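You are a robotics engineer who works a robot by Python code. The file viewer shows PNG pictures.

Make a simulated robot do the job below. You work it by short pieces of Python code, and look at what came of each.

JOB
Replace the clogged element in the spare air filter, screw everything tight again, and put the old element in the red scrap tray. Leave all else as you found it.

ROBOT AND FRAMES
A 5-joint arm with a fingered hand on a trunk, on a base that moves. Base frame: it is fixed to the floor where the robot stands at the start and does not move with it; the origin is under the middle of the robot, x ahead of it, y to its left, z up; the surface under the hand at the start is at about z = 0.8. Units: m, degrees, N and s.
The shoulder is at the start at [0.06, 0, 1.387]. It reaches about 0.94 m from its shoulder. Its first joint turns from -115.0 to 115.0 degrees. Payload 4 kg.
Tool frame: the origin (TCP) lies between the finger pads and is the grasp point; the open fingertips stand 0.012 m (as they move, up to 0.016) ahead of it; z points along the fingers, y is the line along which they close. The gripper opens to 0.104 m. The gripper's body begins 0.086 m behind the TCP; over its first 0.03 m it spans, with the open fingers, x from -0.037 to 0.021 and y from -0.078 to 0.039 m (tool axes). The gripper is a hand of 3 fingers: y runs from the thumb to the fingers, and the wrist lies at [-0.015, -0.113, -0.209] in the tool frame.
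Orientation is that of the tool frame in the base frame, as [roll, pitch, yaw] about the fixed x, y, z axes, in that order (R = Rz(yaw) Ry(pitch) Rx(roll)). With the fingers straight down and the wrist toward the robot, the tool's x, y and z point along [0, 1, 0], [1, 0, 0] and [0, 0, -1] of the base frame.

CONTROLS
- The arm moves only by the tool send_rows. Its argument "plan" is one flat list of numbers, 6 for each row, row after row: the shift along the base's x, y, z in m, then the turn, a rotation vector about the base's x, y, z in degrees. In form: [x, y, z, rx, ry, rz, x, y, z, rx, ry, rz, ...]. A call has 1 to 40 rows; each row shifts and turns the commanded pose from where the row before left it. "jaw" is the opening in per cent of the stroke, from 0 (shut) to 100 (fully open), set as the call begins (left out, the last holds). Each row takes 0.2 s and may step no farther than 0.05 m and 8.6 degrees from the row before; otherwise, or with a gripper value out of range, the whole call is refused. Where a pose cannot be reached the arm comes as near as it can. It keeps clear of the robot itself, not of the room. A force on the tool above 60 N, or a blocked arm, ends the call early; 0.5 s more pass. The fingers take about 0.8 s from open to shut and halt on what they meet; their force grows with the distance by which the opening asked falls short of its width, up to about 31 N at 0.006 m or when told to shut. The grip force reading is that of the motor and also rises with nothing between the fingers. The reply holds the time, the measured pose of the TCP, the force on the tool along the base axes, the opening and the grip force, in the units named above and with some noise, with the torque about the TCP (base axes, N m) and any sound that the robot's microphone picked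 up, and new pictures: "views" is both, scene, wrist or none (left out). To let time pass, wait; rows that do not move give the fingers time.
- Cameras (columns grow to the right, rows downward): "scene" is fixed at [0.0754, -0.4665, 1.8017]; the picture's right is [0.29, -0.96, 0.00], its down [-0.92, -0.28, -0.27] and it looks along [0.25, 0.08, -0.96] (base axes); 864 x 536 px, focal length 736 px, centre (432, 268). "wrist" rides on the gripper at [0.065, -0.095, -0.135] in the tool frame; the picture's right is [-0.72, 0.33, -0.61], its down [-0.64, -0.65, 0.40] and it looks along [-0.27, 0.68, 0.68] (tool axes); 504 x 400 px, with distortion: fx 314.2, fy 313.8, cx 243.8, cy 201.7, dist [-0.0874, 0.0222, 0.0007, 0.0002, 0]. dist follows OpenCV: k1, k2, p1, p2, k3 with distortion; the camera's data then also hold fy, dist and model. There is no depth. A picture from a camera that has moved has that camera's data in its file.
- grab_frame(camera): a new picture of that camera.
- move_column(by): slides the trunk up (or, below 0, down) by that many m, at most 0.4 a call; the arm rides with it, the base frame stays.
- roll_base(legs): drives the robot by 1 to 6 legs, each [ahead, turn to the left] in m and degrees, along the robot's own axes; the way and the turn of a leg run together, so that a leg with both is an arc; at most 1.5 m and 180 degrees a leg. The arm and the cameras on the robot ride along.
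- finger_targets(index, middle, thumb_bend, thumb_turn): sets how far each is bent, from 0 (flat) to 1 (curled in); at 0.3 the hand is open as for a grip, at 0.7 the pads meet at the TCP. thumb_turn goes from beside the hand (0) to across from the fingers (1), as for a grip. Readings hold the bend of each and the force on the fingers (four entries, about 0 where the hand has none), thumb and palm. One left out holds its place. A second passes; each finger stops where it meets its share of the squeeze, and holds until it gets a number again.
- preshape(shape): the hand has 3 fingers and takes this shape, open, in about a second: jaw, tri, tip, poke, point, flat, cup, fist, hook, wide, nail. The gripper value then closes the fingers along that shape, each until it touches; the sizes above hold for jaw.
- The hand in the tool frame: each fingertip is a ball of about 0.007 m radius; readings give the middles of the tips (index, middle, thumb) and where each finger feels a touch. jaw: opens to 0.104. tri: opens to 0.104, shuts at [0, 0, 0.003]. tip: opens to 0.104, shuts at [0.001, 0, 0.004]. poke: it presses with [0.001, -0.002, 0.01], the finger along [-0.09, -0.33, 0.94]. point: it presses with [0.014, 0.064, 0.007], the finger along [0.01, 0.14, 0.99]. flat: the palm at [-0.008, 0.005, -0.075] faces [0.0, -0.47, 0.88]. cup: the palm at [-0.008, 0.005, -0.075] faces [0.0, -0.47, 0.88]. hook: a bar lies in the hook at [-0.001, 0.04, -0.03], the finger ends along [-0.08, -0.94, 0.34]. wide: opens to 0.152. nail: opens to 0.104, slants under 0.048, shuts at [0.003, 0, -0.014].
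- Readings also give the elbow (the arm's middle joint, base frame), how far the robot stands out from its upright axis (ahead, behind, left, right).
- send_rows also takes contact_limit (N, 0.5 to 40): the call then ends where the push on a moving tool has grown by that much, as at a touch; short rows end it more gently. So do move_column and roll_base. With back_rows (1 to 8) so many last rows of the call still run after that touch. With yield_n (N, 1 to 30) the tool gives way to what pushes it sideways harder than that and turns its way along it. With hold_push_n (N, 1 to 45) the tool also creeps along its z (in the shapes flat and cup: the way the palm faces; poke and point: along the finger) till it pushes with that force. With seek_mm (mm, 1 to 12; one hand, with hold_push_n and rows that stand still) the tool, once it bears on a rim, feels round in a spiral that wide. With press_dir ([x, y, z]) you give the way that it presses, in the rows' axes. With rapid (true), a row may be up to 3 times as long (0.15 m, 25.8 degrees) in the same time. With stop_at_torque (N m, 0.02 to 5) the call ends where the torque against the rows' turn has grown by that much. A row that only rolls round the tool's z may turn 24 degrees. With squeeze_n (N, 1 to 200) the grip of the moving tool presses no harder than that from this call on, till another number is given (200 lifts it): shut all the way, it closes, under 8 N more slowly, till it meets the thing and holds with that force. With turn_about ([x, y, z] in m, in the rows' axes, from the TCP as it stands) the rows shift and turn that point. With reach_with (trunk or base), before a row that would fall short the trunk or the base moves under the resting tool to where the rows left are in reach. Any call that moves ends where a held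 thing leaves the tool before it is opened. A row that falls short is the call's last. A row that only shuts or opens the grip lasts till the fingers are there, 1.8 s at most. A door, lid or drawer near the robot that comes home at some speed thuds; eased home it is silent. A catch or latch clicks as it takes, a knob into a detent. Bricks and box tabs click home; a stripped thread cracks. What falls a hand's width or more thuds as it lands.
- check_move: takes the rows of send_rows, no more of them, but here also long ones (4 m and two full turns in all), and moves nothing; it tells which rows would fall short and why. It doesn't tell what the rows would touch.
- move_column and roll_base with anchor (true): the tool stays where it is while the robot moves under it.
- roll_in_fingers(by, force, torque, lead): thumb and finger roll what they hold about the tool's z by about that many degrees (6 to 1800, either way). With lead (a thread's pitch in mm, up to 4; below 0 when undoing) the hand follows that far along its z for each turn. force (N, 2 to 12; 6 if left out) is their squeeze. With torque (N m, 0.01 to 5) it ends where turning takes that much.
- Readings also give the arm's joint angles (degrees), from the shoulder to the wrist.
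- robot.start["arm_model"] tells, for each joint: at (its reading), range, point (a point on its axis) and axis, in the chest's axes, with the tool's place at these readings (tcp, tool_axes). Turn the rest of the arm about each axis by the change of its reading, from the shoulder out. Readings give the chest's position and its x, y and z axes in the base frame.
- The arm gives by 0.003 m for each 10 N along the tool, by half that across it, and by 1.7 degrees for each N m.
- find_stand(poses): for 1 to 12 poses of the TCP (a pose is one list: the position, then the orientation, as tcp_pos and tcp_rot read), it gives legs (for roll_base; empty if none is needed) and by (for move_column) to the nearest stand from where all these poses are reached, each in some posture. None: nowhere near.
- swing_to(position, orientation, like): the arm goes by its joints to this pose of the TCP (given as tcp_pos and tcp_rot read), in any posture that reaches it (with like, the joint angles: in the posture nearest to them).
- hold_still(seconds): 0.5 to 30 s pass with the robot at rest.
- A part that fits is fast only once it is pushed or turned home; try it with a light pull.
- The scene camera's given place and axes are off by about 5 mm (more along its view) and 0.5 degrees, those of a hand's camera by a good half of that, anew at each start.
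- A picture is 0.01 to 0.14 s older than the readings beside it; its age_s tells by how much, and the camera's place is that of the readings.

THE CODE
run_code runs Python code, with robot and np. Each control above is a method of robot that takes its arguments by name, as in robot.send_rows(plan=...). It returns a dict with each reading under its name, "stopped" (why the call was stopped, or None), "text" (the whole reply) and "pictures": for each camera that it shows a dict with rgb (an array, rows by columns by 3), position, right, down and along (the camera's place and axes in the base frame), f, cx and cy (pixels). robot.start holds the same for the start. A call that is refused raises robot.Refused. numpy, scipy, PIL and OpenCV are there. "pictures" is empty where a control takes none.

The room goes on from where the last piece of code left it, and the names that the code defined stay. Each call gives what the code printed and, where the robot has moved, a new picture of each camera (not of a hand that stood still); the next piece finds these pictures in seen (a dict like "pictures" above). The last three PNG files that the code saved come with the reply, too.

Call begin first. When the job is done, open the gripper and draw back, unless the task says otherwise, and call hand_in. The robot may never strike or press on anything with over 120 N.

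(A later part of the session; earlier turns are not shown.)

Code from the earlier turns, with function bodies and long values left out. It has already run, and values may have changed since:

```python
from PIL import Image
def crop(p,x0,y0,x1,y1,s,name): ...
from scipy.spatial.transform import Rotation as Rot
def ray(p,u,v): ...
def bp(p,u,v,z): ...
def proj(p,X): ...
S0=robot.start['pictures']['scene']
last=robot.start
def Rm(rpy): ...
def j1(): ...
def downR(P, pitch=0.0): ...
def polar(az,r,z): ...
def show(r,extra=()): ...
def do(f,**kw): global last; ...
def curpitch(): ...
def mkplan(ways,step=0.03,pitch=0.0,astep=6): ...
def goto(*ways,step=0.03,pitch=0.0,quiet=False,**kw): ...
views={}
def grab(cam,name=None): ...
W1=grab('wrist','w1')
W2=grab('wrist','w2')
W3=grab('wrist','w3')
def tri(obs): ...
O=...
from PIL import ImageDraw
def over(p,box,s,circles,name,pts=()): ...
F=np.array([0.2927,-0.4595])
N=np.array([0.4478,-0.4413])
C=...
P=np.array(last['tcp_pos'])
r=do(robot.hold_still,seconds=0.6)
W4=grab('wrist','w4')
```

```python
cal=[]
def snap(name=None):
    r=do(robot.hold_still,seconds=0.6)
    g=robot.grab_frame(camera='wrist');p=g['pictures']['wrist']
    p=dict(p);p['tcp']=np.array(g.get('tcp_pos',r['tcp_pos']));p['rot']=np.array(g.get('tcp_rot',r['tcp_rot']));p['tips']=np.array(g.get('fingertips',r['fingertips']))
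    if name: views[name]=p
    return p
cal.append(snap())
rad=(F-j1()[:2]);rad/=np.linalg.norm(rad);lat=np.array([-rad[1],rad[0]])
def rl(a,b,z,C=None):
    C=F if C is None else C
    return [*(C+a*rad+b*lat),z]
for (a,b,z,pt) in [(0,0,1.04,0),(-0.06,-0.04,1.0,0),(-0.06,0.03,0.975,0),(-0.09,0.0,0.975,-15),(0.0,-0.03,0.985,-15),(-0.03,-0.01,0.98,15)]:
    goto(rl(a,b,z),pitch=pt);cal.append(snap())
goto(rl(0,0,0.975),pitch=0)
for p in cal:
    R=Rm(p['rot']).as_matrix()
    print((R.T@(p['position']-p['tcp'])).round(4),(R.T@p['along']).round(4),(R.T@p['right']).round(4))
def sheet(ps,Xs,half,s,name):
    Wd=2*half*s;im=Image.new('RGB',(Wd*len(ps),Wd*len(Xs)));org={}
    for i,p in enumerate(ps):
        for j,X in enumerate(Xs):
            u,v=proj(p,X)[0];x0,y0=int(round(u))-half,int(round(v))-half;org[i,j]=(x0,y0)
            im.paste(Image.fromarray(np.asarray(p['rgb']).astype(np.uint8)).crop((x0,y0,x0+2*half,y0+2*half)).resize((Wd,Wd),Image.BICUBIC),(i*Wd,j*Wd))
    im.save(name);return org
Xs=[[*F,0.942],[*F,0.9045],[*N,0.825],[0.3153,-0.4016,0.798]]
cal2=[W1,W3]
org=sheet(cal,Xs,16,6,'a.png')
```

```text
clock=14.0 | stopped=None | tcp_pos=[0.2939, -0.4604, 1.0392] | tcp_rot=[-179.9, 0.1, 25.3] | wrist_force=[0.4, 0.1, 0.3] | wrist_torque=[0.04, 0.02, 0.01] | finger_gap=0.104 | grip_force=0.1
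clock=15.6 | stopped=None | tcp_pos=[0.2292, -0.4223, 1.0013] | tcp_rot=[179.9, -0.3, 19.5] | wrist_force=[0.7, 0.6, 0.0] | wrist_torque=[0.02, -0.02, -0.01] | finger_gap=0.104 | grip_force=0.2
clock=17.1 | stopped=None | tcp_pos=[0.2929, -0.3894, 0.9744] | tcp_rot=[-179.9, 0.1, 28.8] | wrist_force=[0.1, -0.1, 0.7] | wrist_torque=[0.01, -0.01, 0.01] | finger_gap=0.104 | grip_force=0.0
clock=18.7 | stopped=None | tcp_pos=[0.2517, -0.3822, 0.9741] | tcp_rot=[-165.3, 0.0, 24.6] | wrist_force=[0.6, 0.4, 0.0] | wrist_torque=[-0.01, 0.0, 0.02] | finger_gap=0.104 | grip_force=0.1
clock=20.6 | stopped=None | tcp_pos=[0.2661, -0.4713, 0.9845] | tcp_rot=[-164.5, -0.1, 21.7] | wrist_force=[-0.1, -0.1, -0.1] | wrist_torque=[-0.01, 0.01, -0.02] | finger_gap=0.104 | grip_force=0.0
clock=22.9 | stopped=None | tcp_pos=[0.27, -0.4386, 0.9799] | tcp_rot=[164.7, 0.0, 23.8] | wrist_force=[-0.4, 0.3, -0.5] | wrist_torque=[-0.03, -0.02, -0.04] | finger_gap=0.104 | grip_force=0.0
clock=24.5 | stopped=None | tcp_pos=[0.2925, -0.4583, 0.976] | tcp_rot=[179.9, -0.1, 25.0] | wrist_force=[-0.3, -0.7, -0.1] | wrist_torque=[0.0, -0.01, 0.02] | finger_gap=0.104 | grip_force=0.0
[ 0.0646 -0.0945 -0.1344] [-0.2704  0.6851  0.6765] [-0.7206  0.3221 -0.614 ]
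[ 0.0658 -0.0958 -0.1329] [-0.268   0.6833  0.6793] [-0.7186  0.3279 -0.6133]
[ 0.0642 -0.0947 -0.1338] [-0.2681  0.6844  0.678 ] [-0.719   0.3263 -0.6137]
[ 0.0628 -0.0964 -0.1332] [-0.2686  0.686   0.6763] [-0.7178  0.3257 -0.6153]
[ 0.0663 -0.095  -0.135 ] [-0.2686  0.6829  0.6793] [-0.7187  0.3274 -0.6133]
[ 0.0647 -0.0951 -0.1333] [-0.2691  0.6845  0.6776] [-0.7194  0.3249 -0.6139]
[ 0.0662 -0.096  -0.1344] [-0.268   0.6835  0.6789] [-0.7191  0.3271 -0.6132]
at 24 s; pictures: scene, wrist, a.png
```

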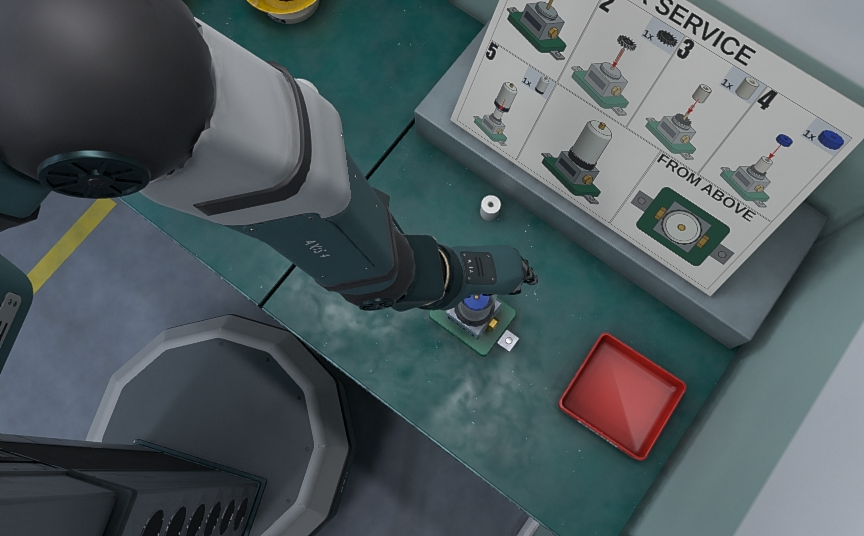

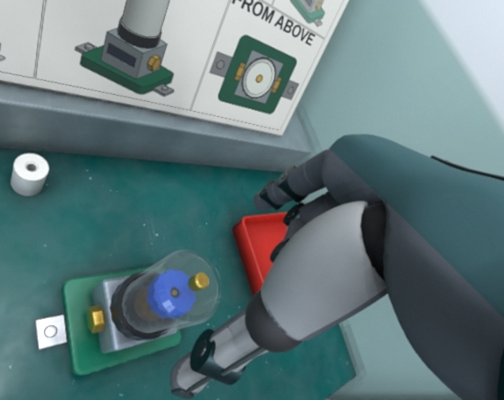

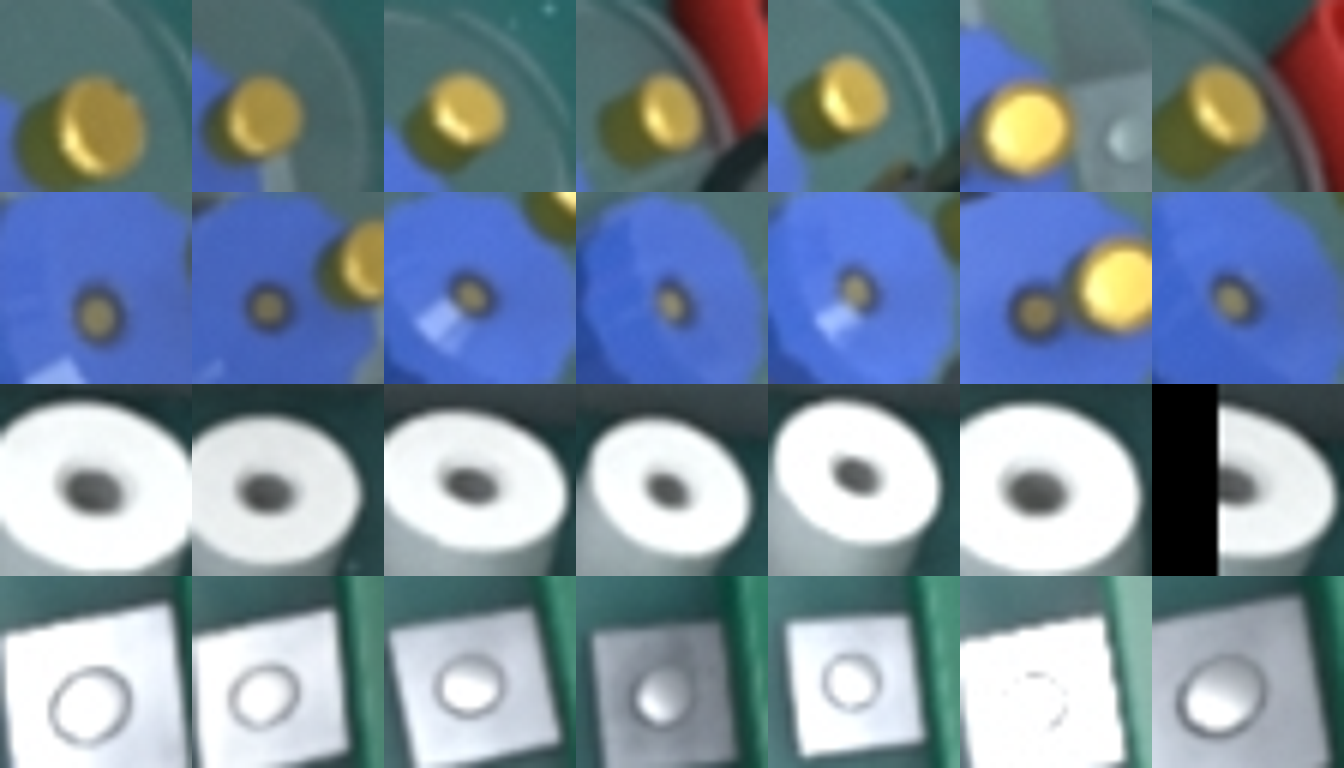

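```python
from scipy.optimize import least_squares
raw=[[(103,125),(265,115),(469,110),(671,112),(854,95),(1027,127),(1228,105)],
[(99,316),(268,307),(471,296),(673,304),(857,290),(1036,313),(1234,300)],
[(91,487),(266,489),(470,481),(670,487),(857,472),(1037,488),None],
[(91,706),(265,696),(470,686),(662,697),(851,682),(1034,703),(1221,696)]]
obs=[]
for j,row in enumerate(raw):
    for i,q in enumerate(row):
        if q: obs.append((cal[i],j,org[i,j][0]+(q[0]-192*i)/6,org[i,j][1]+(q[1]-192*j)/6))
obs+= [(W3,0,903/4,328/4),(W3,1,793/4,455/4),(W3,2,181/4,139/4),(W3,3,317/4,717/4),(W2,0,435/2.4,452/2.4),(W2,1,396/2.4,494/2.4),(W2,2,139/2.4,341/2.4),(W2,3,187/2.4,598/2.4),
(W1,0,674/4,40+328/4),(W1,1,613/4,40+408/4),(W1,2,149/4,40+162/4),(W1,3,276/4,40+611/4)]
def corr(p,x):
    M=np.stack([p['right'],p['down'],p['along']],1);M2=M@Rot.from_rotvec(x[3:6]).as_matrix()
    q=dict(p);q['position']=np.array(p['position'])+M@x[:3];q['right'],q['down'],q['along']=M2.T;return q
def res(x):
    out=[]
    for p,j,u,v in obs: out+=list((proj(corr(p,x),x[6+3*j:9+3*j])[0]-[u,v])/0.5)
    return np.array(out+list(x[:3]/0.003)+list(x[3:6]/0.006))
x0=np.r_[np.zeros(6),np.array(Xs).ravel()]
s=least_squares(res,x0,x_scale=0.001);xc=s.x[:6]
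print(xc[:3].round(4),np.degrees(xc[3:]).round(2));print(s.x[6:].reshape(-1,3).round(4));print((s.fun[:-6]*0.5).std())
print(np.sqrt(np.diag(np.linalg.inv(s.jac.T@s.jac))).round(4))
for k in range(6):
    g=robot.grab_frame(camera='wrist');print(g.get('tcp_pos'),g.get('tcp_rot'),g['pictures']['wrist']['position'],g['pictures']['wrist']['along'])
```

```text
[-0.0016 -0.0027  0.0014] [-0.15  0.08 -0.06]
[[ 0.2941 -0.4556  0.9443]
 [ 0.2939 -0.4557  0.9075]
 [ 0.447  -0.4387  0.829 ]
 [ 0.3153 -0.3978  0.8028]]
0.9363957985882687
[0.0015 0.0013 0.0006 0.0017 0.0016 0.0014 0.0015 0.0012 0.0008 0.0015
 0.0012 0.0008 0.0015 0.0013 0.001  0.0014 0.0012 0.0009]
None None [ 0.3113 -0.3454  1.1104] [ 0.0469 -0.7338 -0.6778]
None None [ 0.3113 -0.3454  1.1104] [ 0.0469 -0.7338 -0.6778]
None None [ 0.3113 -0.3454  1.1104] [ 0.0469 -0.7338 -0.6778]
None None [ 0.3113 -0.3454  1.1104] [ 0.0469 -0.7338 -0.6778]
None None [ 0.3113 -0.3454  1.1104] [ 0.0469 -0.7338 -0.6778]
None None [ 0.3113 -0.3454  1.1104] [ 0.0469 -0.7338 -0.6778]
at 24 s; pictures: none, as the robot has not moved
```

```python
F=np.array([0.294,-0.4557]);N=np.array([0.447,-0.4387])
goto([*F,0.965],jaw=75)
r=goto([*F,0.922],step=0.008,contact_limit=4)
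p=snap('g0');show(last,['fingertips'])
def still(n=4,**kw):
    r=do(robot.send_rows,plan=[0.0]*(6*n),**kw);return r
r=still(6,jaw=0,squeeze_n=4);print(r['text'])
p=snap('g1');show(last,['fingertips','finger forces'])
def tipsw(r):
    return np.array(r['tcp_pos'])+Rm(r['tcp_rot']).apply(np.array(r['fingertips']))
def cp(p): return corr(p,xc)
C=[(*F,0.934,0.0235,'red'),(*F,0.9075,0.017,'yellow'),(*F,0.860,0.027,'cyan')]
over(cp(p),(120,150,340,400),4,C,'a.png',pts=list(tipsw(last))+[[*F,0.9443]])
```

```text
clock=25.2 | stopped=None | tcp_pos=[0.2946, -0.4567, 0.9667] | tcp_rot=[179.9, 0.0, 25.4] | wrist_force=[0.5, -0.4, -0.2] | wrist_torque=[0.03, 0.01, 0.03] | finger_gap=0.08 | grip_force=0.0
clock=27.4 | stopped=None | tcp_pos=[0.2929, -0.4568, 0.9217] | tcp_rot=[-179.5, 0.0, 25.5] | wrist_force=[-0.6, 0.8, 1.2] | wrist_torque=[-0.01, 0.01, 0.02] | finger_gap=0.0775 | grip_force=0.0
clock=28.0 | stopped=None | tcp_pos=[0.2927, -0.4566, 0.9217] | tcp_rot=[-179.5, 0.0, 25.5] | wrist_force=[-0.9, -0.4, 0.2] | wrist_torque=[0.02, -0.01, -0.02] | finger_gap=0.0775 | grip_force=0.1 | fingertips=[[0.0008, 0.0457, 0.0043], [-0.0088, -0.004, -0.0473], [0.0004, -0.0471, 0.0037]]
clock: 31.0
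tcp_pos: [0.2926, -0.4565, 0.9214]
tcp_rot: [-179.6, 0.0, 25.5]
wrist_force: [-0.4, -0.2, 0.1]
mean force: [0.01, -0.11, 0.01]
wrist_torque: [0.0, 0.0, 0.0]
finger_gap: 0.0442
grip_force: 4.3
shape: tip
bend: [0.53, 0.98, 0.52, 1.0]
finger forces: [3.3, 0.1, 0.0, 0.0, 3.3, 0.1]
fingertips: [[-0.0003, 0.0289, 0.0039], [-0.0094, -0.0044, -0.055], [-0.0001, -0.0304, 0.0028]]
touch: [[-0.0004, 0.0234, 0.004], -, [-0.0001, -0.0244, 0.0032]]
joint angles: [64.6, 67.6, 0.0, 106.7, 0.0, -31.0, 0.0]
elbow: [0.2012, -0.2937, 1.4798]
joints allow a turn about the tool's z of: [0.0, 0.0]
trunk travel left (down, up): [-0.9, 0.09]
robot x, y, heading: [0.0023, -0.0009, 0.2]
stands out: [0.331, 0.286, 0.326, 0.505]
chest position: [0.0006, 0.0007, 1.3853]
chest axes: [[1.0, 0.0, 0.0], [0.0, 1.0, 0.0001], [0.0, -0.0001, 1.0]]
clock=31.6 | stopped=None | tcp_pos=[0.2926, -0.4564, 0.9214] | tcp_rot=[-179.6, 0.0, 25.5] | wrist_force=[0.1, 0.5, 0.3] | wrist_torque=[-0.02, 0.0, -0.01] | finger_gap=0.0442 | grip_force=4.0 | fingertips=[[-0.0003, 0.0289, 0.0039], [-0.0094, -0.0044, -0.055], [-0.0001, -0.0304, 0.0028]] | finger forces=[3.5, 0.0, 0.0, 0.0, 3.2, 0.0]
at 32 s; pictures: scene, wrist, a.png
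```

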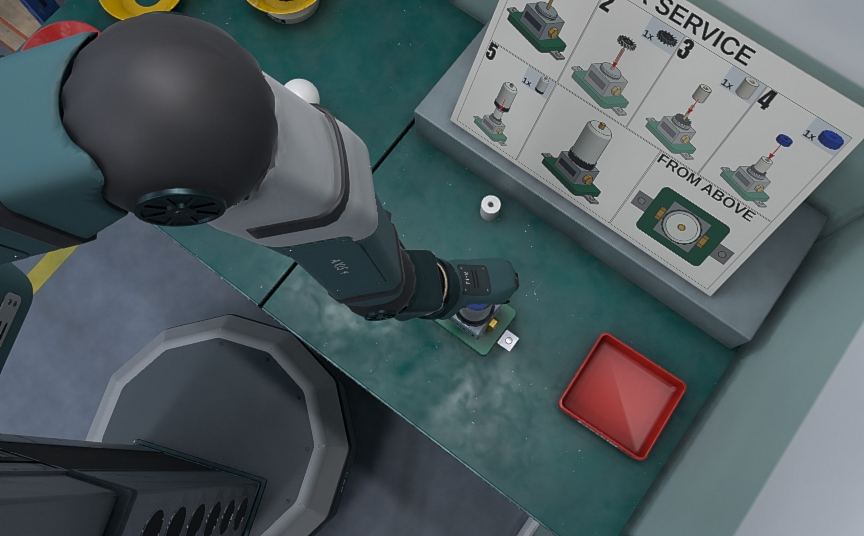

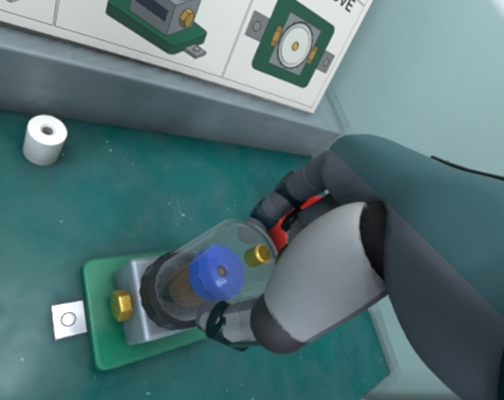

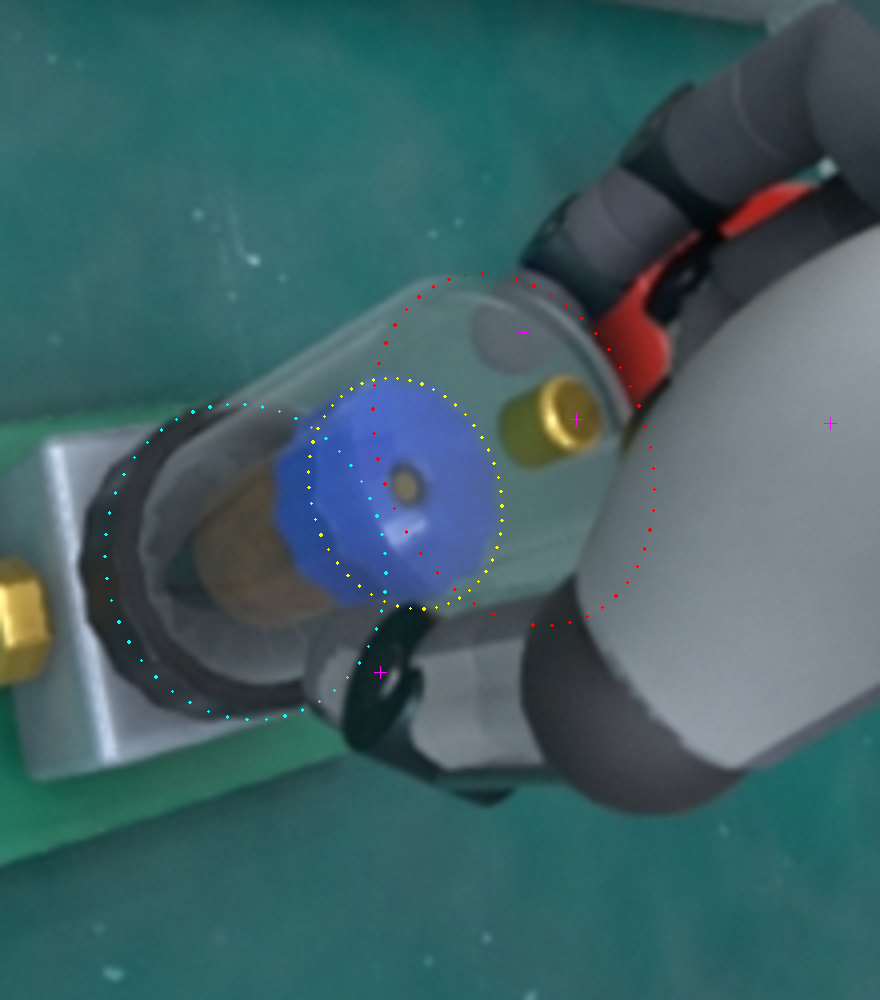

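```python
r=do(robot.roll_in_fingers,by=-90,force=10,lead=-2);print(r['text'])
p2=snap('g2')
def pair(ps,box,s,name):
    x0,y0,x1,y1=box;w,h=int((x1-x0)*s),int((y1-y0)*s);im=Image.new('RGB',(w*len(ps),h))
    for i,p in enumerate(ps): im.paste(Image.fromarray(np.asarray(p['rgb']).astype(np.uint8)).crop(box).resize((w,h),Image.BICUBIC),(i*w,0))
    im.save(name)
pair([views['g1'],p2],(125,200,285,360),4.5,'a.png')
```

```text
clock: 34.2
tcp_pos: [0.2924, -0.4565, 0.9215]
tcp_rot: [-179.5, -0.1, 25.3]
wrist_force: [0.3, 0.2, -1.0]
mean force: [-0.34, -0.12, 0.12]
wrist_torque: [0.0, -0.03, -0.02]
finger_gap: 0.0424
grip_force: 9.2
shape: tip
bend: [0.53, 1.0, 0.54, 1.0]
finger forces: [9.0, 0.1, 0.0, 0.0, 9.1, 0.1]
fingertips: [[0.0004, 0.0271, 0.0039], [-0.0091, -0.0029, -0.0577], [0.0006, -0.0299, 0.0035]]
touch: [[0.0016, 0.0236, 0.0042], -, [0.0004, -0.0241, 0.0033]]
joint angles: [64.7, 67.6, 0.0, 106.8, 0.0, -31.0, 0.0]
elbow: [0.1994, -0.2962, 1.4807]
trunk travel left (down, up): [-0.9, 0.09]
robot x, y, heading: [0.0023, -0.0009, 0.2]
stands out: [0.33, 0.286, 0.326, 0.504]
chest position: [0.0006, 0.0007, 1.3853]
chest axes: [[1.0, 0.0, 0.0], [0.0, 1.0, 0.0001], [0.0, -0.0001, 1.0]]
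fingers rolled: 0.0
strokes: 0
stopped: the wrist has no room to roll
at 35 s; pictures: scene, wrist, a.png
```

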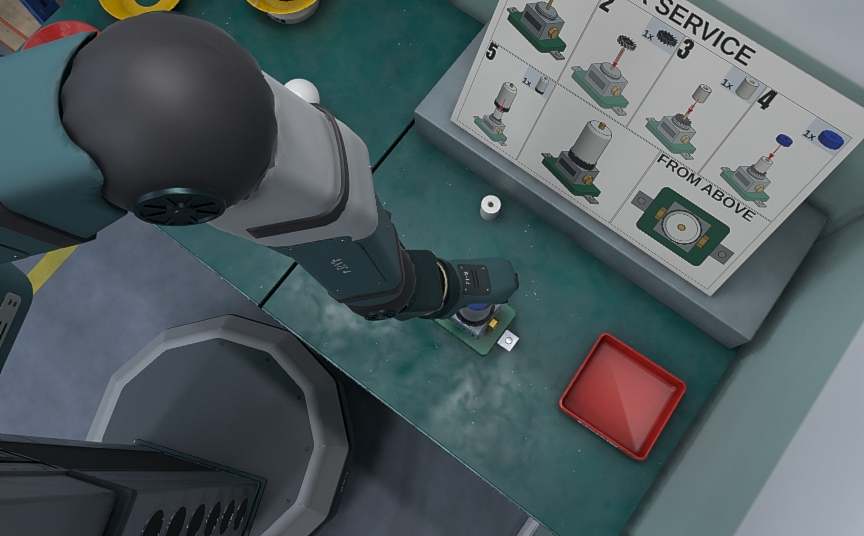

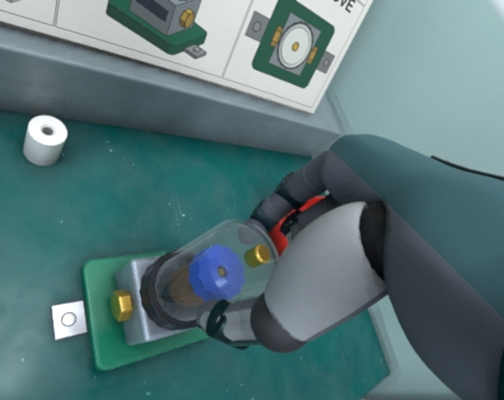

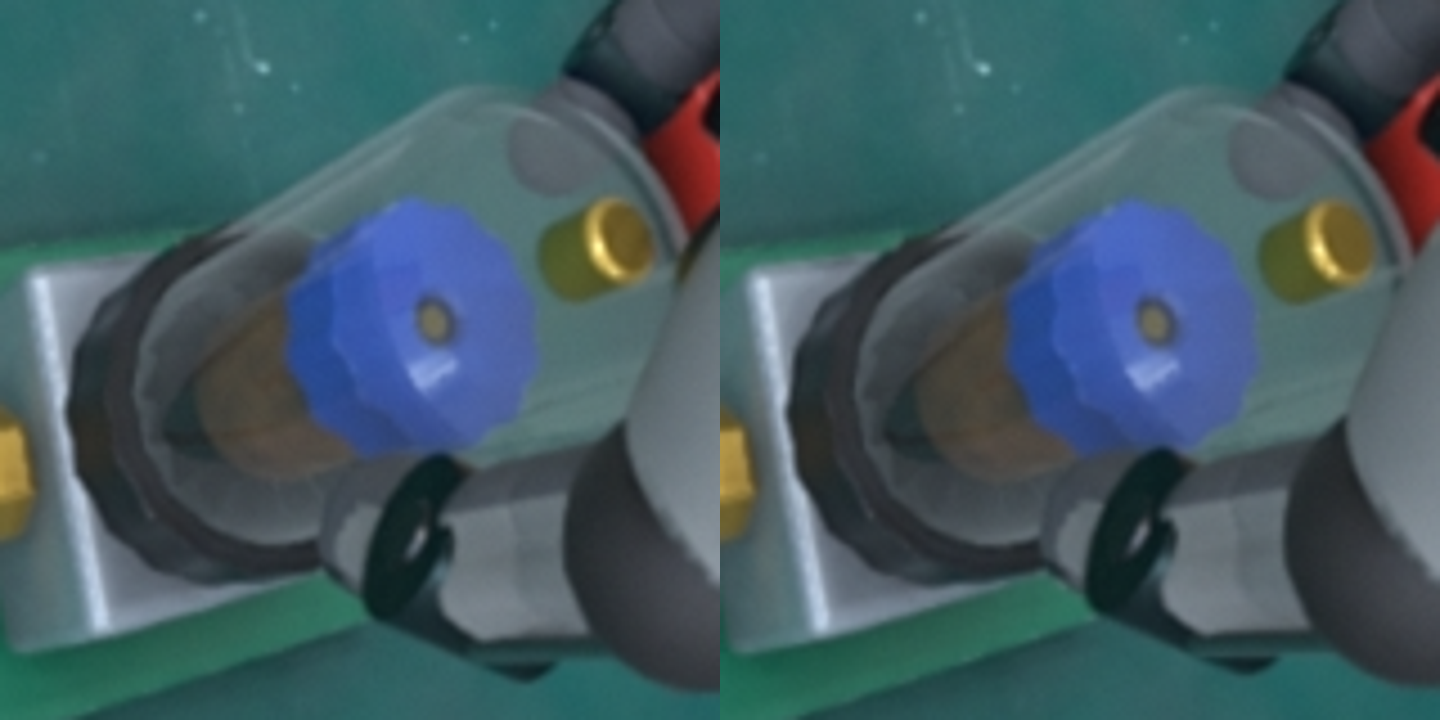

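```python
try:
    r=do(robot.roll_in_fingers,by=-30,force=10);print(r['text'])
except robot.Refused as e: print('refused',e)
p3=snap('g3')
pair([views['g2'],p3],(125,200,285,360),4.5,'a.png')
```

```text
clock: 39.8
tcp_pos: [0.2927, -0.4563, 0.9215]
tcp_rot: [-179.5, 0.0, 25.4]
wrist_force: [-0.3, -0.3, 0.3]
wrist_torque: [-0.01, -0.05, 0.02]
finger_gap: 0.0524
grip_force: 0.0
shape: tip
bend: [0.5, 0.95, 0.5, 1.0]
finger forces: [0.1, 0.0, 0.1, 0.0, 0.0, 0.0]
fingertips: [[0.0007, 0.0328, 0.0046], [-0.0088, -0.0025, -0.0523], [-0.0009, -0.0338, 0.0027]]
joint angles: [64.6, 67.6, 0.0, 106.7, 0.0, -30.9, 0.0]
elbow: [0.201, -0.2951, 1.482]
trunk travel left (down, up): [-0.9, 0.09]
robot x, y, heading: [0.0023, -0.0009, 0.2]
stands out: [0.331, 0.286, 0.326, 0.506]
chest position: [0.0006, 0.0007, 1.3853]
chest axes: [[1.0, 0.0, 0.0], [0.0, 1.0, 0.0001], [0.0, -0.0001, 1.0]]
fingers rolled: -22.0
strokes: 2
stopped: it turns too hard, or the strokes slip, at about 0.23 N m
at 40 s; pictures: scene, wrist, a.png
```

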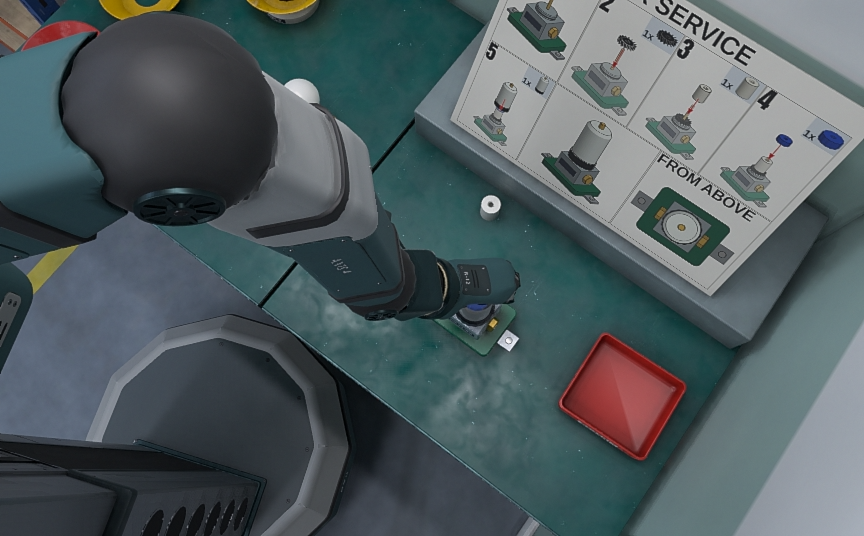

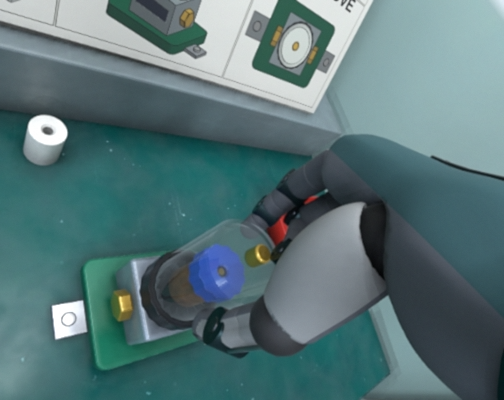

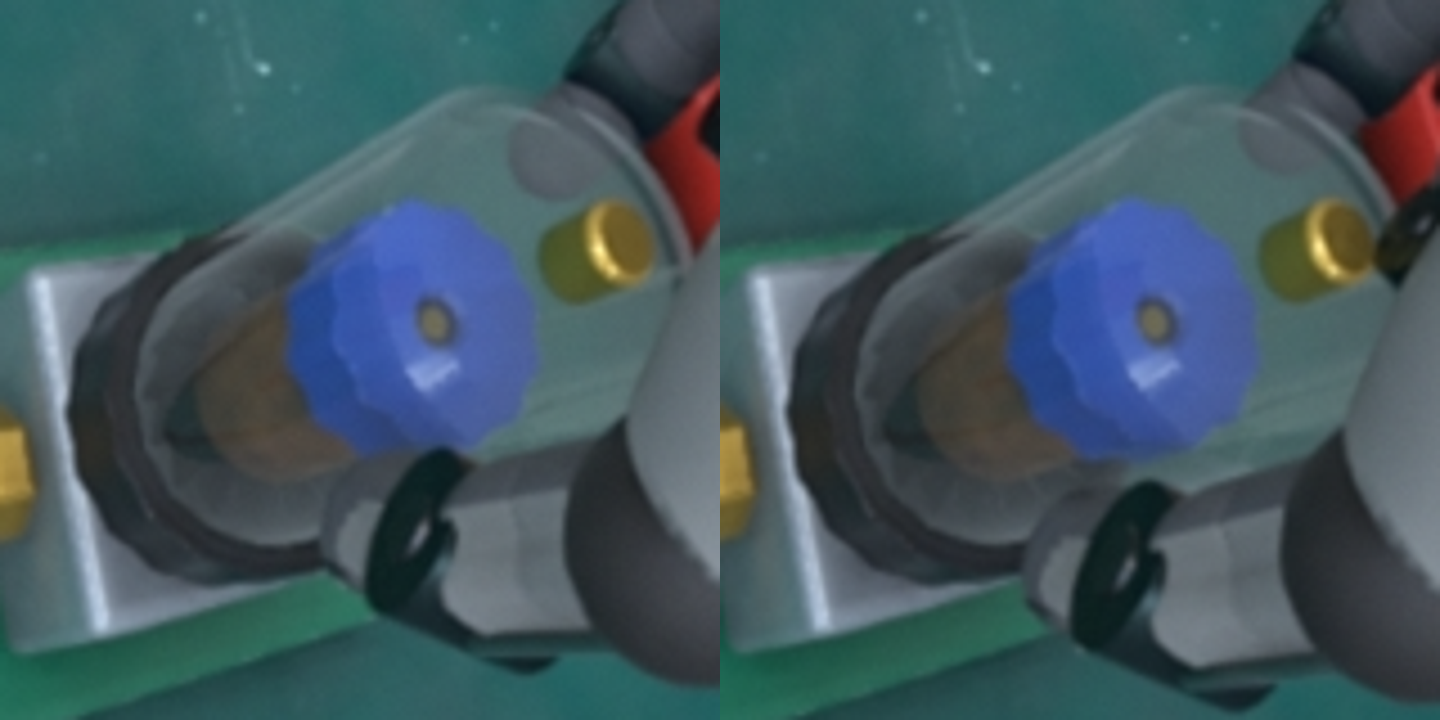

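```python
def tail(r):
    print({k:r.get(k) for k in ('clock','tcp_pos','tcp_rot','finger_gap','wrist_force','wrist_torque','fingers rolled','strokes','stopped')})
    for l in r['text'].split('\n'):
        if 'sound' in l.lower() or 'heard' in l.lower(): print('   ',l)
r=do(robot.roll_in_fingers,by=-45,force=12);tail(r)
p4=snap('g4')
pair([views['g3'],p4],(125,200,285,360),4.5,'a.png')
```

```text
{'clock': 47.3, 'tcp_pos': [0.2927, -0.4563, 0.9215], 'tcp_rot': [-179.5, 0.0, 25.4], 'finger_gap': 0.0535, 'wrist_force': [0.1, 0.0, 0.8], 'wrist_torque': [0.02, -0.02, -0.02], 'fingers rolled': -36.0, 'strokes': 2, 'stopped': 'it turns too hard, or the strokes slip, at about 0.21 N m'}
at 48 s; pictures: scene, wrist, a.png
```

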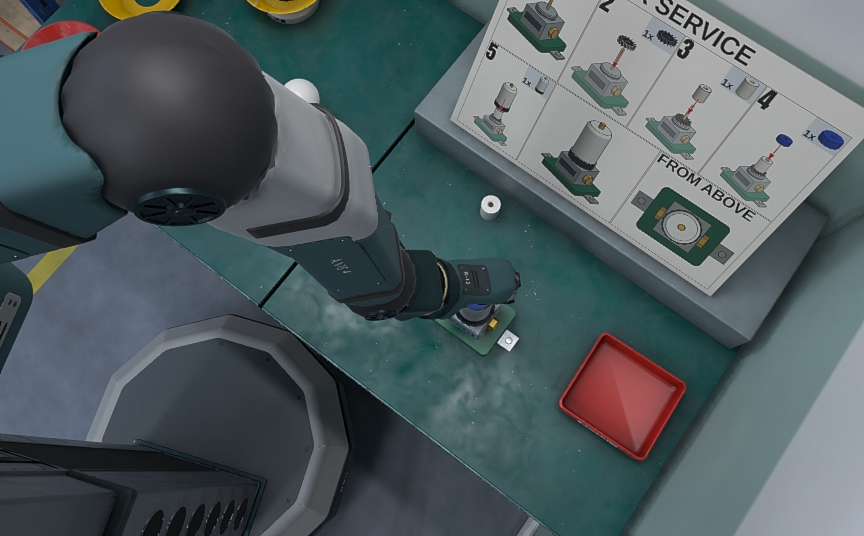

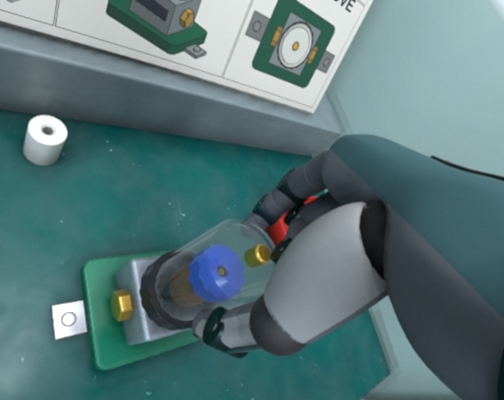

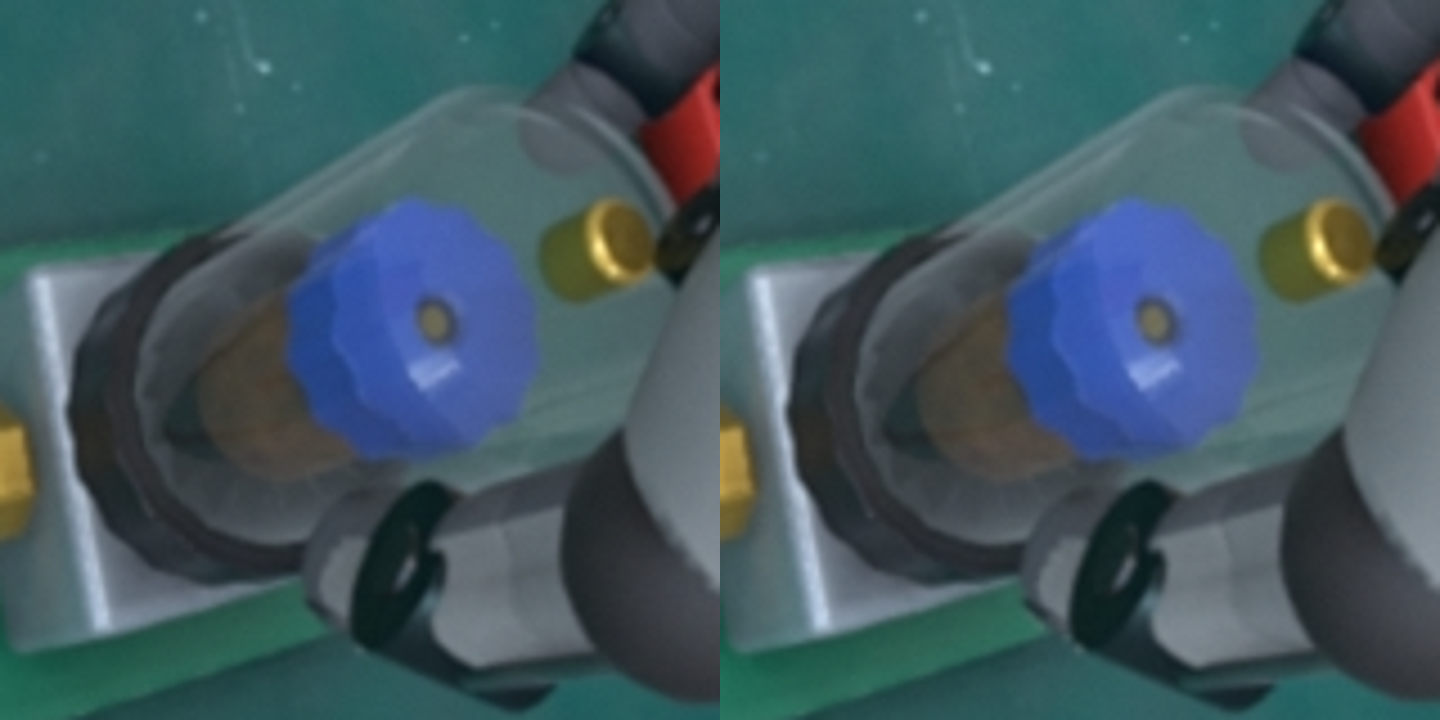

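```python
A_T=np.array([0,0.6018,0.7987]);W_T=np.array([-0.0152,-0.1134,-0.2093]);PIV=np.array([0,-0.0005,0.0037])
def poseY(X,phi,piv=PIV):
    # pivot (between the fingertips) at X; tool y level, turned phi deg (ccw from above) out of the arm plane
    X=np.array(X,float);o=j1();az=np.arctan2(X[1]-o[1],X[0]-o[0]);ph=np.radians(phi)
    ca=A_T[1]/np.cos(ph);a=np.array([ca,0,-np.sqrt(1-ca*ca)]);y=np.array([np.cos(ph),np.sin(ph),0])
    z=(a-A_T[1]*y)/A_T[2];z/=np.linalg.norm(z);R0=Rot.from_matrix(np.stack([np.cross(y,z),y,z],1))
    for i in range(30):
        R=Rot.from_euler('z',az)*R0;P=X-R.apply(piv);W=P+R.apply(W_T);az=np.arctan2(W[1]-o[1],W[0]-o[0])
    return P,R
def yaz(R): y=R.apply([0,1,0]);return np.degrees(np.arctan2(y[1],y[0]))
cmd=None
def sync():
    global cmd;cmd=(np.array(last['tcp_pos'],float),Rm(last['tcp_rot']))
def rows(poses):
    P,R=cmd;plan=[]
    for Q,S in poses:
        plan+=list(Q-P)+list((S*R.inv()).as_rotvec(degrees=True));P,R=Q,S
    return [float(x) for x in plan]
def run(poses,**kw):
    global cmd
    r=do(robot.send_rows,plan=rows(poses),**kw);cmd=poses[-1]
    if r['stopped']: sync()
    return r
def pivot(r=None):
    r=r or last;return np.array(r['tcp_pos'])+Rm(r['tcp_rot']).apply(PIV)
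def st(r=None,tag=''):
    r=r or last;R=Rm(r['tcp_rot'])
    print(tag,f"t={r['clock']} piv={pivot(r).round(4)} yaz={yaz(R):.1f} yz={R.apply([0,1,0])[2]:.3f} F={r.get('mean force',r['wrist_force'])} T={r['wrist_torque']} gap={r['finger_gap']} ff={r['finger forces'][0]},{r['finger forces'][1]},{r['finger forces'][4]} tips={r['fingertips'][0]},{r['fingertips'][2]}",r['stopped'] or '')
    for l in r['text'].split('\n'):
        if any(w in l.lower() for w in('sound','heard','out of reach','click','crack','thud')): print('   ',l)
F=np.array([0.2923,-0.4560]);XB=np.array([*F,0.918])
for ph in(-25,-15,0,15,25):
    P,R=poseY(XB,ph);print(ph,P.round(4),R.as_euler('xyz',degrees=True).round(1),round(yaz(R),1))
still(3,jaw=65);sync()
print(robot.check_move(plan=rows([poseY(XB,ph) for ph in (-4,-8,-12,-8,-4,0,4,8,12,16,20)]))['text'])
r=run([poseY(XB,ph) for ph in (0,-3,-6,-9,-12,-12,-12)]);st()
print(r['joint angles'])
```

```text
-25 [ 0.291  -0.4565  0.9215] [180.  -20.6  -1.8] -91.8
-15 [ 0.2916 -0.4566  0.9216] [180.  -11.6   8.9] -81.1
0 [ 0.2925 -0.4565  0.9217] [180.    0.   25.2] -64.8
15 [ 0.2932 -0.4559  0.9216] [180.   11.6  41.7] -48.3
25 [ 0.2935 -0.4553  0.9215] [180.   20.6  52.7] -37.3
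every row is in reach
fingertips at the last pose, as now bent (base frame): [[0.323, -0.484, 0.918], [0.294, -0.45, 0.97], [0.262, -0.427, 0.919]]
 t=50.4 piv=[ 0.2927 -0.4562  0.9178] yaz=-77.7 yz=-0.000 F=[0.08, -0.37, 0.57] T=[0.02, 0.01, 0.01] gap=0.0685 ff=0.0,0.0,0.0 tips=[-0.0001, 0.0409, 0.0038],[0.0003, -0.0419, 0.003] 
[65.7, 68.4, 0.0, 107.8, 0.0, -34.1, 15.0]
at 50 s; pictures: scene, wrist
```

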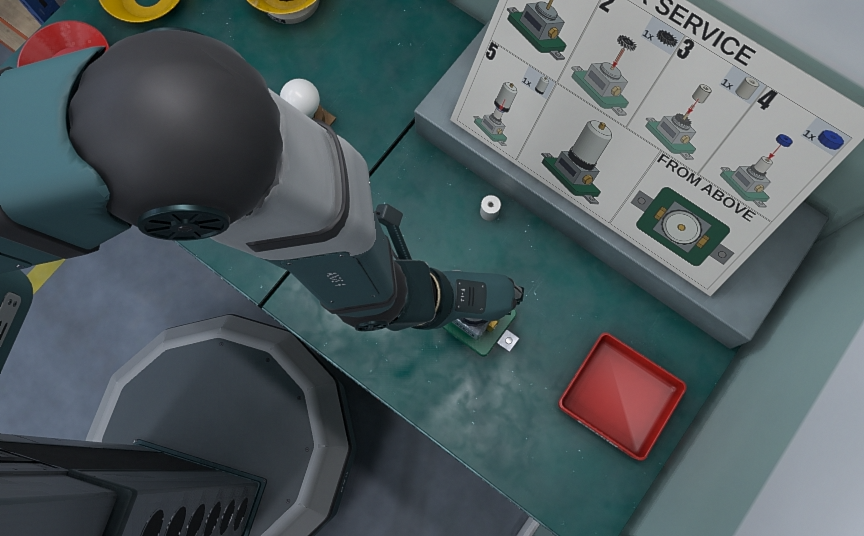

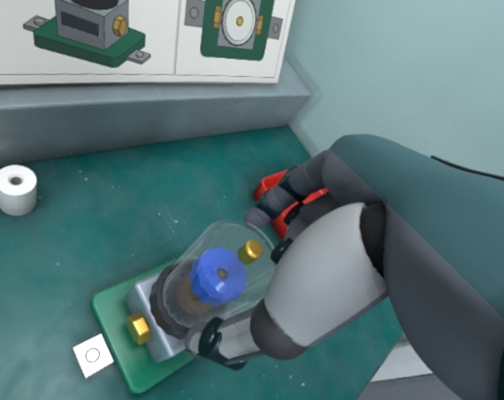

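```python
r=still(6,jaw=0,squeeze_n=28);st(tag='grip')
pa=snap()
for ph in (-10,-8,-6,-4,-2,0,3,6,9,12):
    r=run([poseY(XB,ph)]*2);st(tag=ph)
    if abs(r['wrist_torque'][2])>1.2 or r['stopped']: break
pb=snap()
pair([pa,pb],(125,200,285,360),4.5,'a.png')
```

```text
grip t=53.0 piv=[ 0.2926 -0.4564  0.9176] yaz=-77.6 yz=0.002 F=[-0.68, -0.51, -0.17] T=[0.02, 0.0, -0.03] gap=0.0375 ff=26.0,0.0,25.5 tips=[-0.0008, 0.0262, 0.0033],[-0.0004, -0.0287, 0.0029] 
-10 t=54.1 piv=[ 0.2909 -0.4563  0.917 ] yaz=-75.7 yz=-0.000 F=[0.3, -0.8, -0.2] T=[0.01, -0.02, -0.08] gap=0.0373 ff=26.3,0.1,24.5 tips=[-0.0013, 0.0271, 0.0039],[0.0015, -0.0291, 0.0025] 
-8 t=55.0 piv=[ 0.289  -0.4566  0.9178] yaz=-73.7 yz=0.000 F=[-3.5, -2.1, 0.1] T=[0.03, 0.02, -0.38] gap=0.0396 ff=27.9,0.0,24.1 tips=[0.0049, 0.027, 0.0047],[0.003, -0.0286, 0.0031] 
-6 t=55.8 piv=[ 0.2891 -0.4567  0.9179] yaz=-71.8 yz=-0.002 F=[-2.3, -3.4, 0.2] T=[0.01, 0.01, -0.32] gap=0.0396 ff=28.2,0.0,24.5 tips=[0.0049, 0.027, 0.0047],[0.003, -0.0286, 0.0031] 
-4 t=56.4 piv=[ 0.289  -0.4569  0.918 ] yaz=-69.6 yz=0.003 F=[-4.1, -2.2, -0.5] T=[-0.02, -0.01, -0.3] gap=0.0392 ff=28.3,0.0,25.3 tips=[0.0049, 0.027, 0.0047],[0.003, -0.0286, 0.0031] 
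-2 t=57.2 piv=[ 0.2891 -0.4572  0.9181] yaz=-67.4 yz=0.002 F=[-5.3, -2.9, -0.8] T=[-0.05, -0.04, -0.24] gap=0.0394 ff=28.5,0.0,26.2 tips=[0.0049, 0.027, 0.0047],[0.003, -0.0286, 0.0031] 
0 t=58.0 piv=[ 0.2882 -0.4587  0.9185] yaz=-65.2 yz=0.005 F=[-9.1, -4.9, 0.8] T=[-0.06, -0.03, -0.24] gap=0.0387 ff=28.4,0.0,26.2 tips=[0.0049, 0.027, 0.0047],[0.0031, -0.0282, 0.0026] 
3 t=58.6 piv=[ 0.2884 -0.4592  0.9189] yaz=-61.4 yz=0.005 F=[-8.7, -6.5, 0.2] T=[-0.03, -0.06, -0.16] gap=0.0388 ff=28.8,0.0,26.0 tips=[0.0049, 0.027, 0.0047],[0.0031, -0.0282, 0.0026] 
6 t=59.2 piv=[ 0.2903 -0.4592  0.9191] yaz=-58.4 yz=0.010 F=[-9.6, -7.9, 0.2] T=[0.0, -0.03, -0.13] gap=0.0388 ff=29.2,0.1,26.5 tips=[0.0049, 0.027, 0.0047],[0.0031, -0.0282, 0.0026] 
9 t=59.6 piv=[ 0.2905 -0.4597  0.9193] yaz=-55.2 yz=0.003 F=[-10.3, -8.8, -0.2] T=[-0.02, -0.09, -0.1] gap=0.0388 ff=28.8,0.1,27.1 tips=[0.0049, 0.027, 0.0047],[0.0031, -0.0282, 0.0026] 
12 t=60.5 piv=[ 0.2907 -0.4578  0.9191] yaz=-51.6 yz=0.003 F=[-7.5, -6.8, 0.5] T=[0.17, 0.09, 0.11] gap=0.0359 ff=26.0,0.1,25.9 tips=[-0.0003, 0.0261, 0.0041],[0.0042, -0.0301, 0.0031]
at 61 s; pictures: scene, wrist, a.png
```

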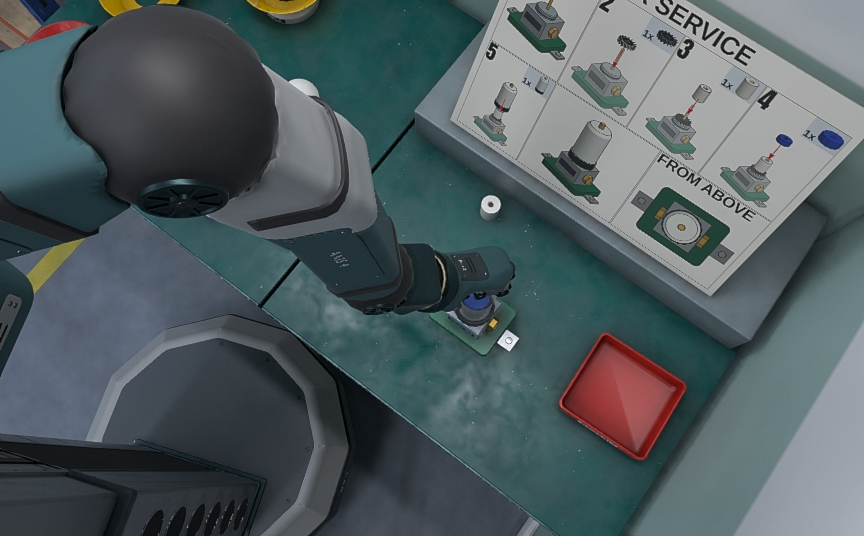

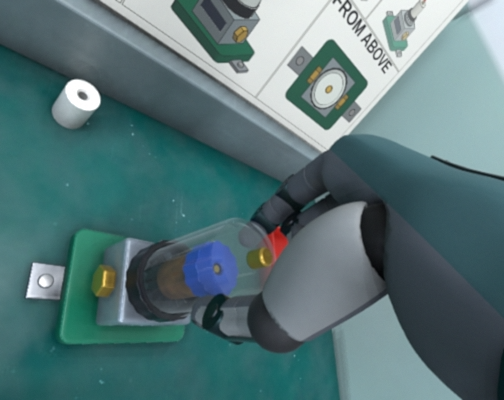

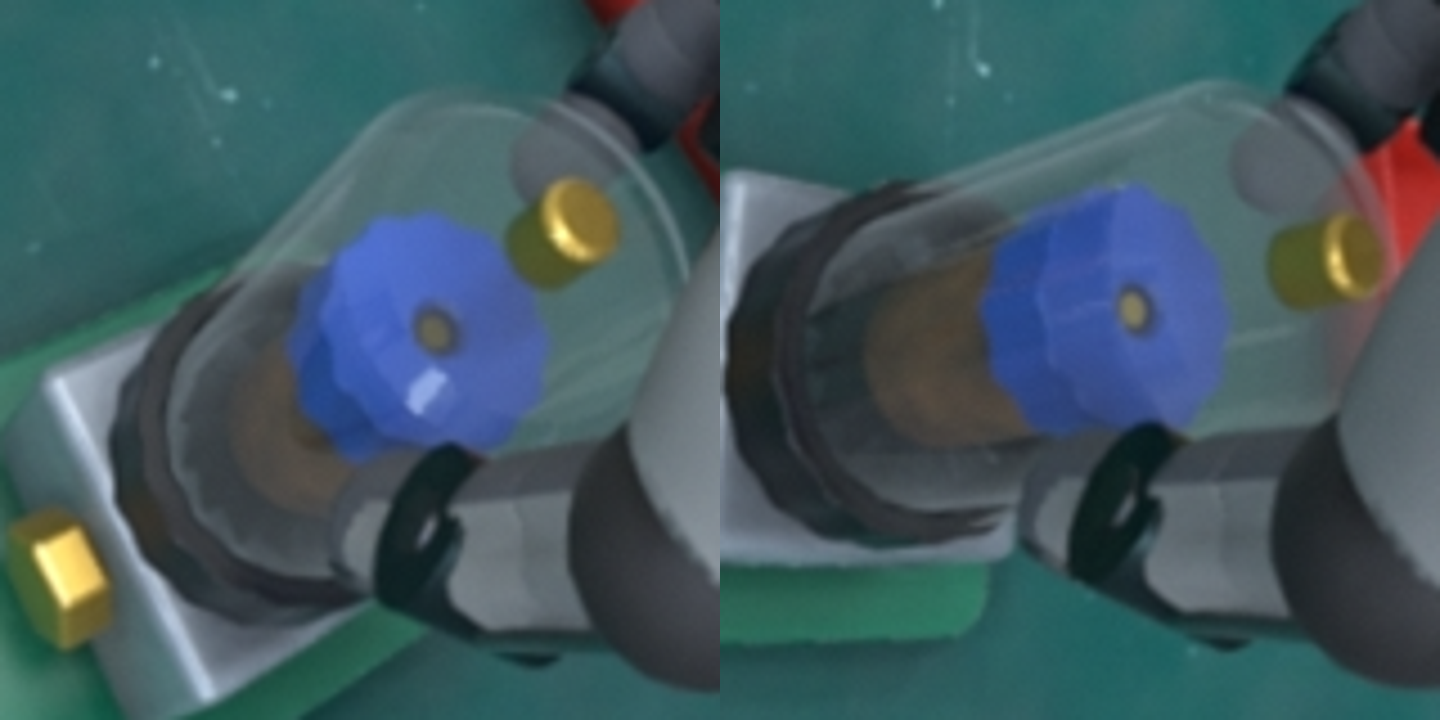

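```python
r=still(4,jaw=62);st(tag='open')
sync();r=run([poseY(XB,ph) for ph in (9,6,3,0,0,0)]);st()
def settle(X,phi=0,tol=0.0005,n=4,v=False):
    for i in range(n):
        e=np.array(X)-pivot()
        if np.linalg.norm(e)<tol: break
        sync();run([poseY(X,phi)]*3)
        if v: st(tag='  s')
settle(XB,v=True)
pa=snap()
r=do(robot.roll_in_fingers,by=-90,force=8);tail(r)
pb=snap();st()
pair([views['g4'],pa,pb],(125,200,285,360),3.2,'a.png')
```

```text
open t=63.0 piv=[ 0.2922 -0.457   0.9188] yaz=-51.5 yz=0.005 F=[-2.02, -1.39, -0.03] T=[-0.02, 0.01, -0.02] gap=0.0672 ff=0.0,0.3,0.0 tips=[-0.0004, 0.04, 0.0046],[0.0001, -0.0403, 0.0023] 
 t=64.4 piv=[ 0.2927 -0.4528  0.9173] yaz=-64.5 yz=-0.003 F=[-0.06, -0.2, -0.06] T=[0.02, 0.03, -0.01] gap=0.0673 ff=0.1,0.0,0.1 tips=[-0.0004, 0.04, 0.0046],[-0.0006, -0.0396, 0.0028] 
  s t=65.1 piv=[ 0.2906 -0.4578  0.9185] yaz=-64.5 yz=-0.002 F=[-0.04, 0.05, 0.35] T=[-0.01, -0.01, 0.01] gap=0.0673 ff=0.0,0.0,0.0 tips=[-0.0004, 0.04, 0.0046],[-0.0006, -0.0396, 0.0028] 
  s t=65.9 piv=[ 0.2937 -0.4556  0.9167] yaz=-64.4 yz=0.003 F=[-0.26, 0.37, 0.2] T=[0.01, 0.02, 0.01] gap=0.0673 ff=0.0,0.1,0.0 tips=[-0.0004, 0.04, 0.0046],[-0.0006, -0.0396, 0.0028] 
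  s t=66.6 piv=[ 0.2925 -0.4568  0.9204] yaz=-64.5 yz=-0.002 F=[-0.38, 0.04, -0.09] T=[0.0, -0.06, 0.04] gap=0.0673 ff=0.0,0.1,0.0 tips=[-0.0004, 0.04, 0.0046],[-0.0006, -0.0396, 0.0028] 
  s t=67.3 piv=[ 0.2931 -0.4547  0.9166] yaz=-64.5 yz=-0.003 F=[-0.1, 0.0, 0.38] T=[0.0, 0.0, -0.02] gap=0.0673 ff=0.0,0.0,0.0 tips=[-0.0004, 0.04, 0.0046],[-0.0006, -0.0396, 0.0028] 
{'clock': 79.7, 'tcp_pos': [0.2929, -0.4551, 0.9202], 'tcp_rot': [-179.9, 0.1, 25.4], 'finger_gap': 0.0529, 'wrist_force': [-0.1, 0.6, 0.6], 'wrist_torque': [0.03, 0.03, 0.02], 'fingers rolled': -90.0, 'strokes': 4, 'stopped': None}
 t=80.3 piv=[ 0.2928 -0.4547  0.9165] yaz=-64.6 yz=-0.002 F=[-0.06, -0.07, 0.3] T=[-0.01, -0.02, 0.01] gap=0.0528 ff=0.1,0.0,0.0 tips=[0.0003, 0.0331, 0.0038],[-0.0003, -0.0348, 0.0031]
at 80 s; pictures: scene, wrist, a.png
```

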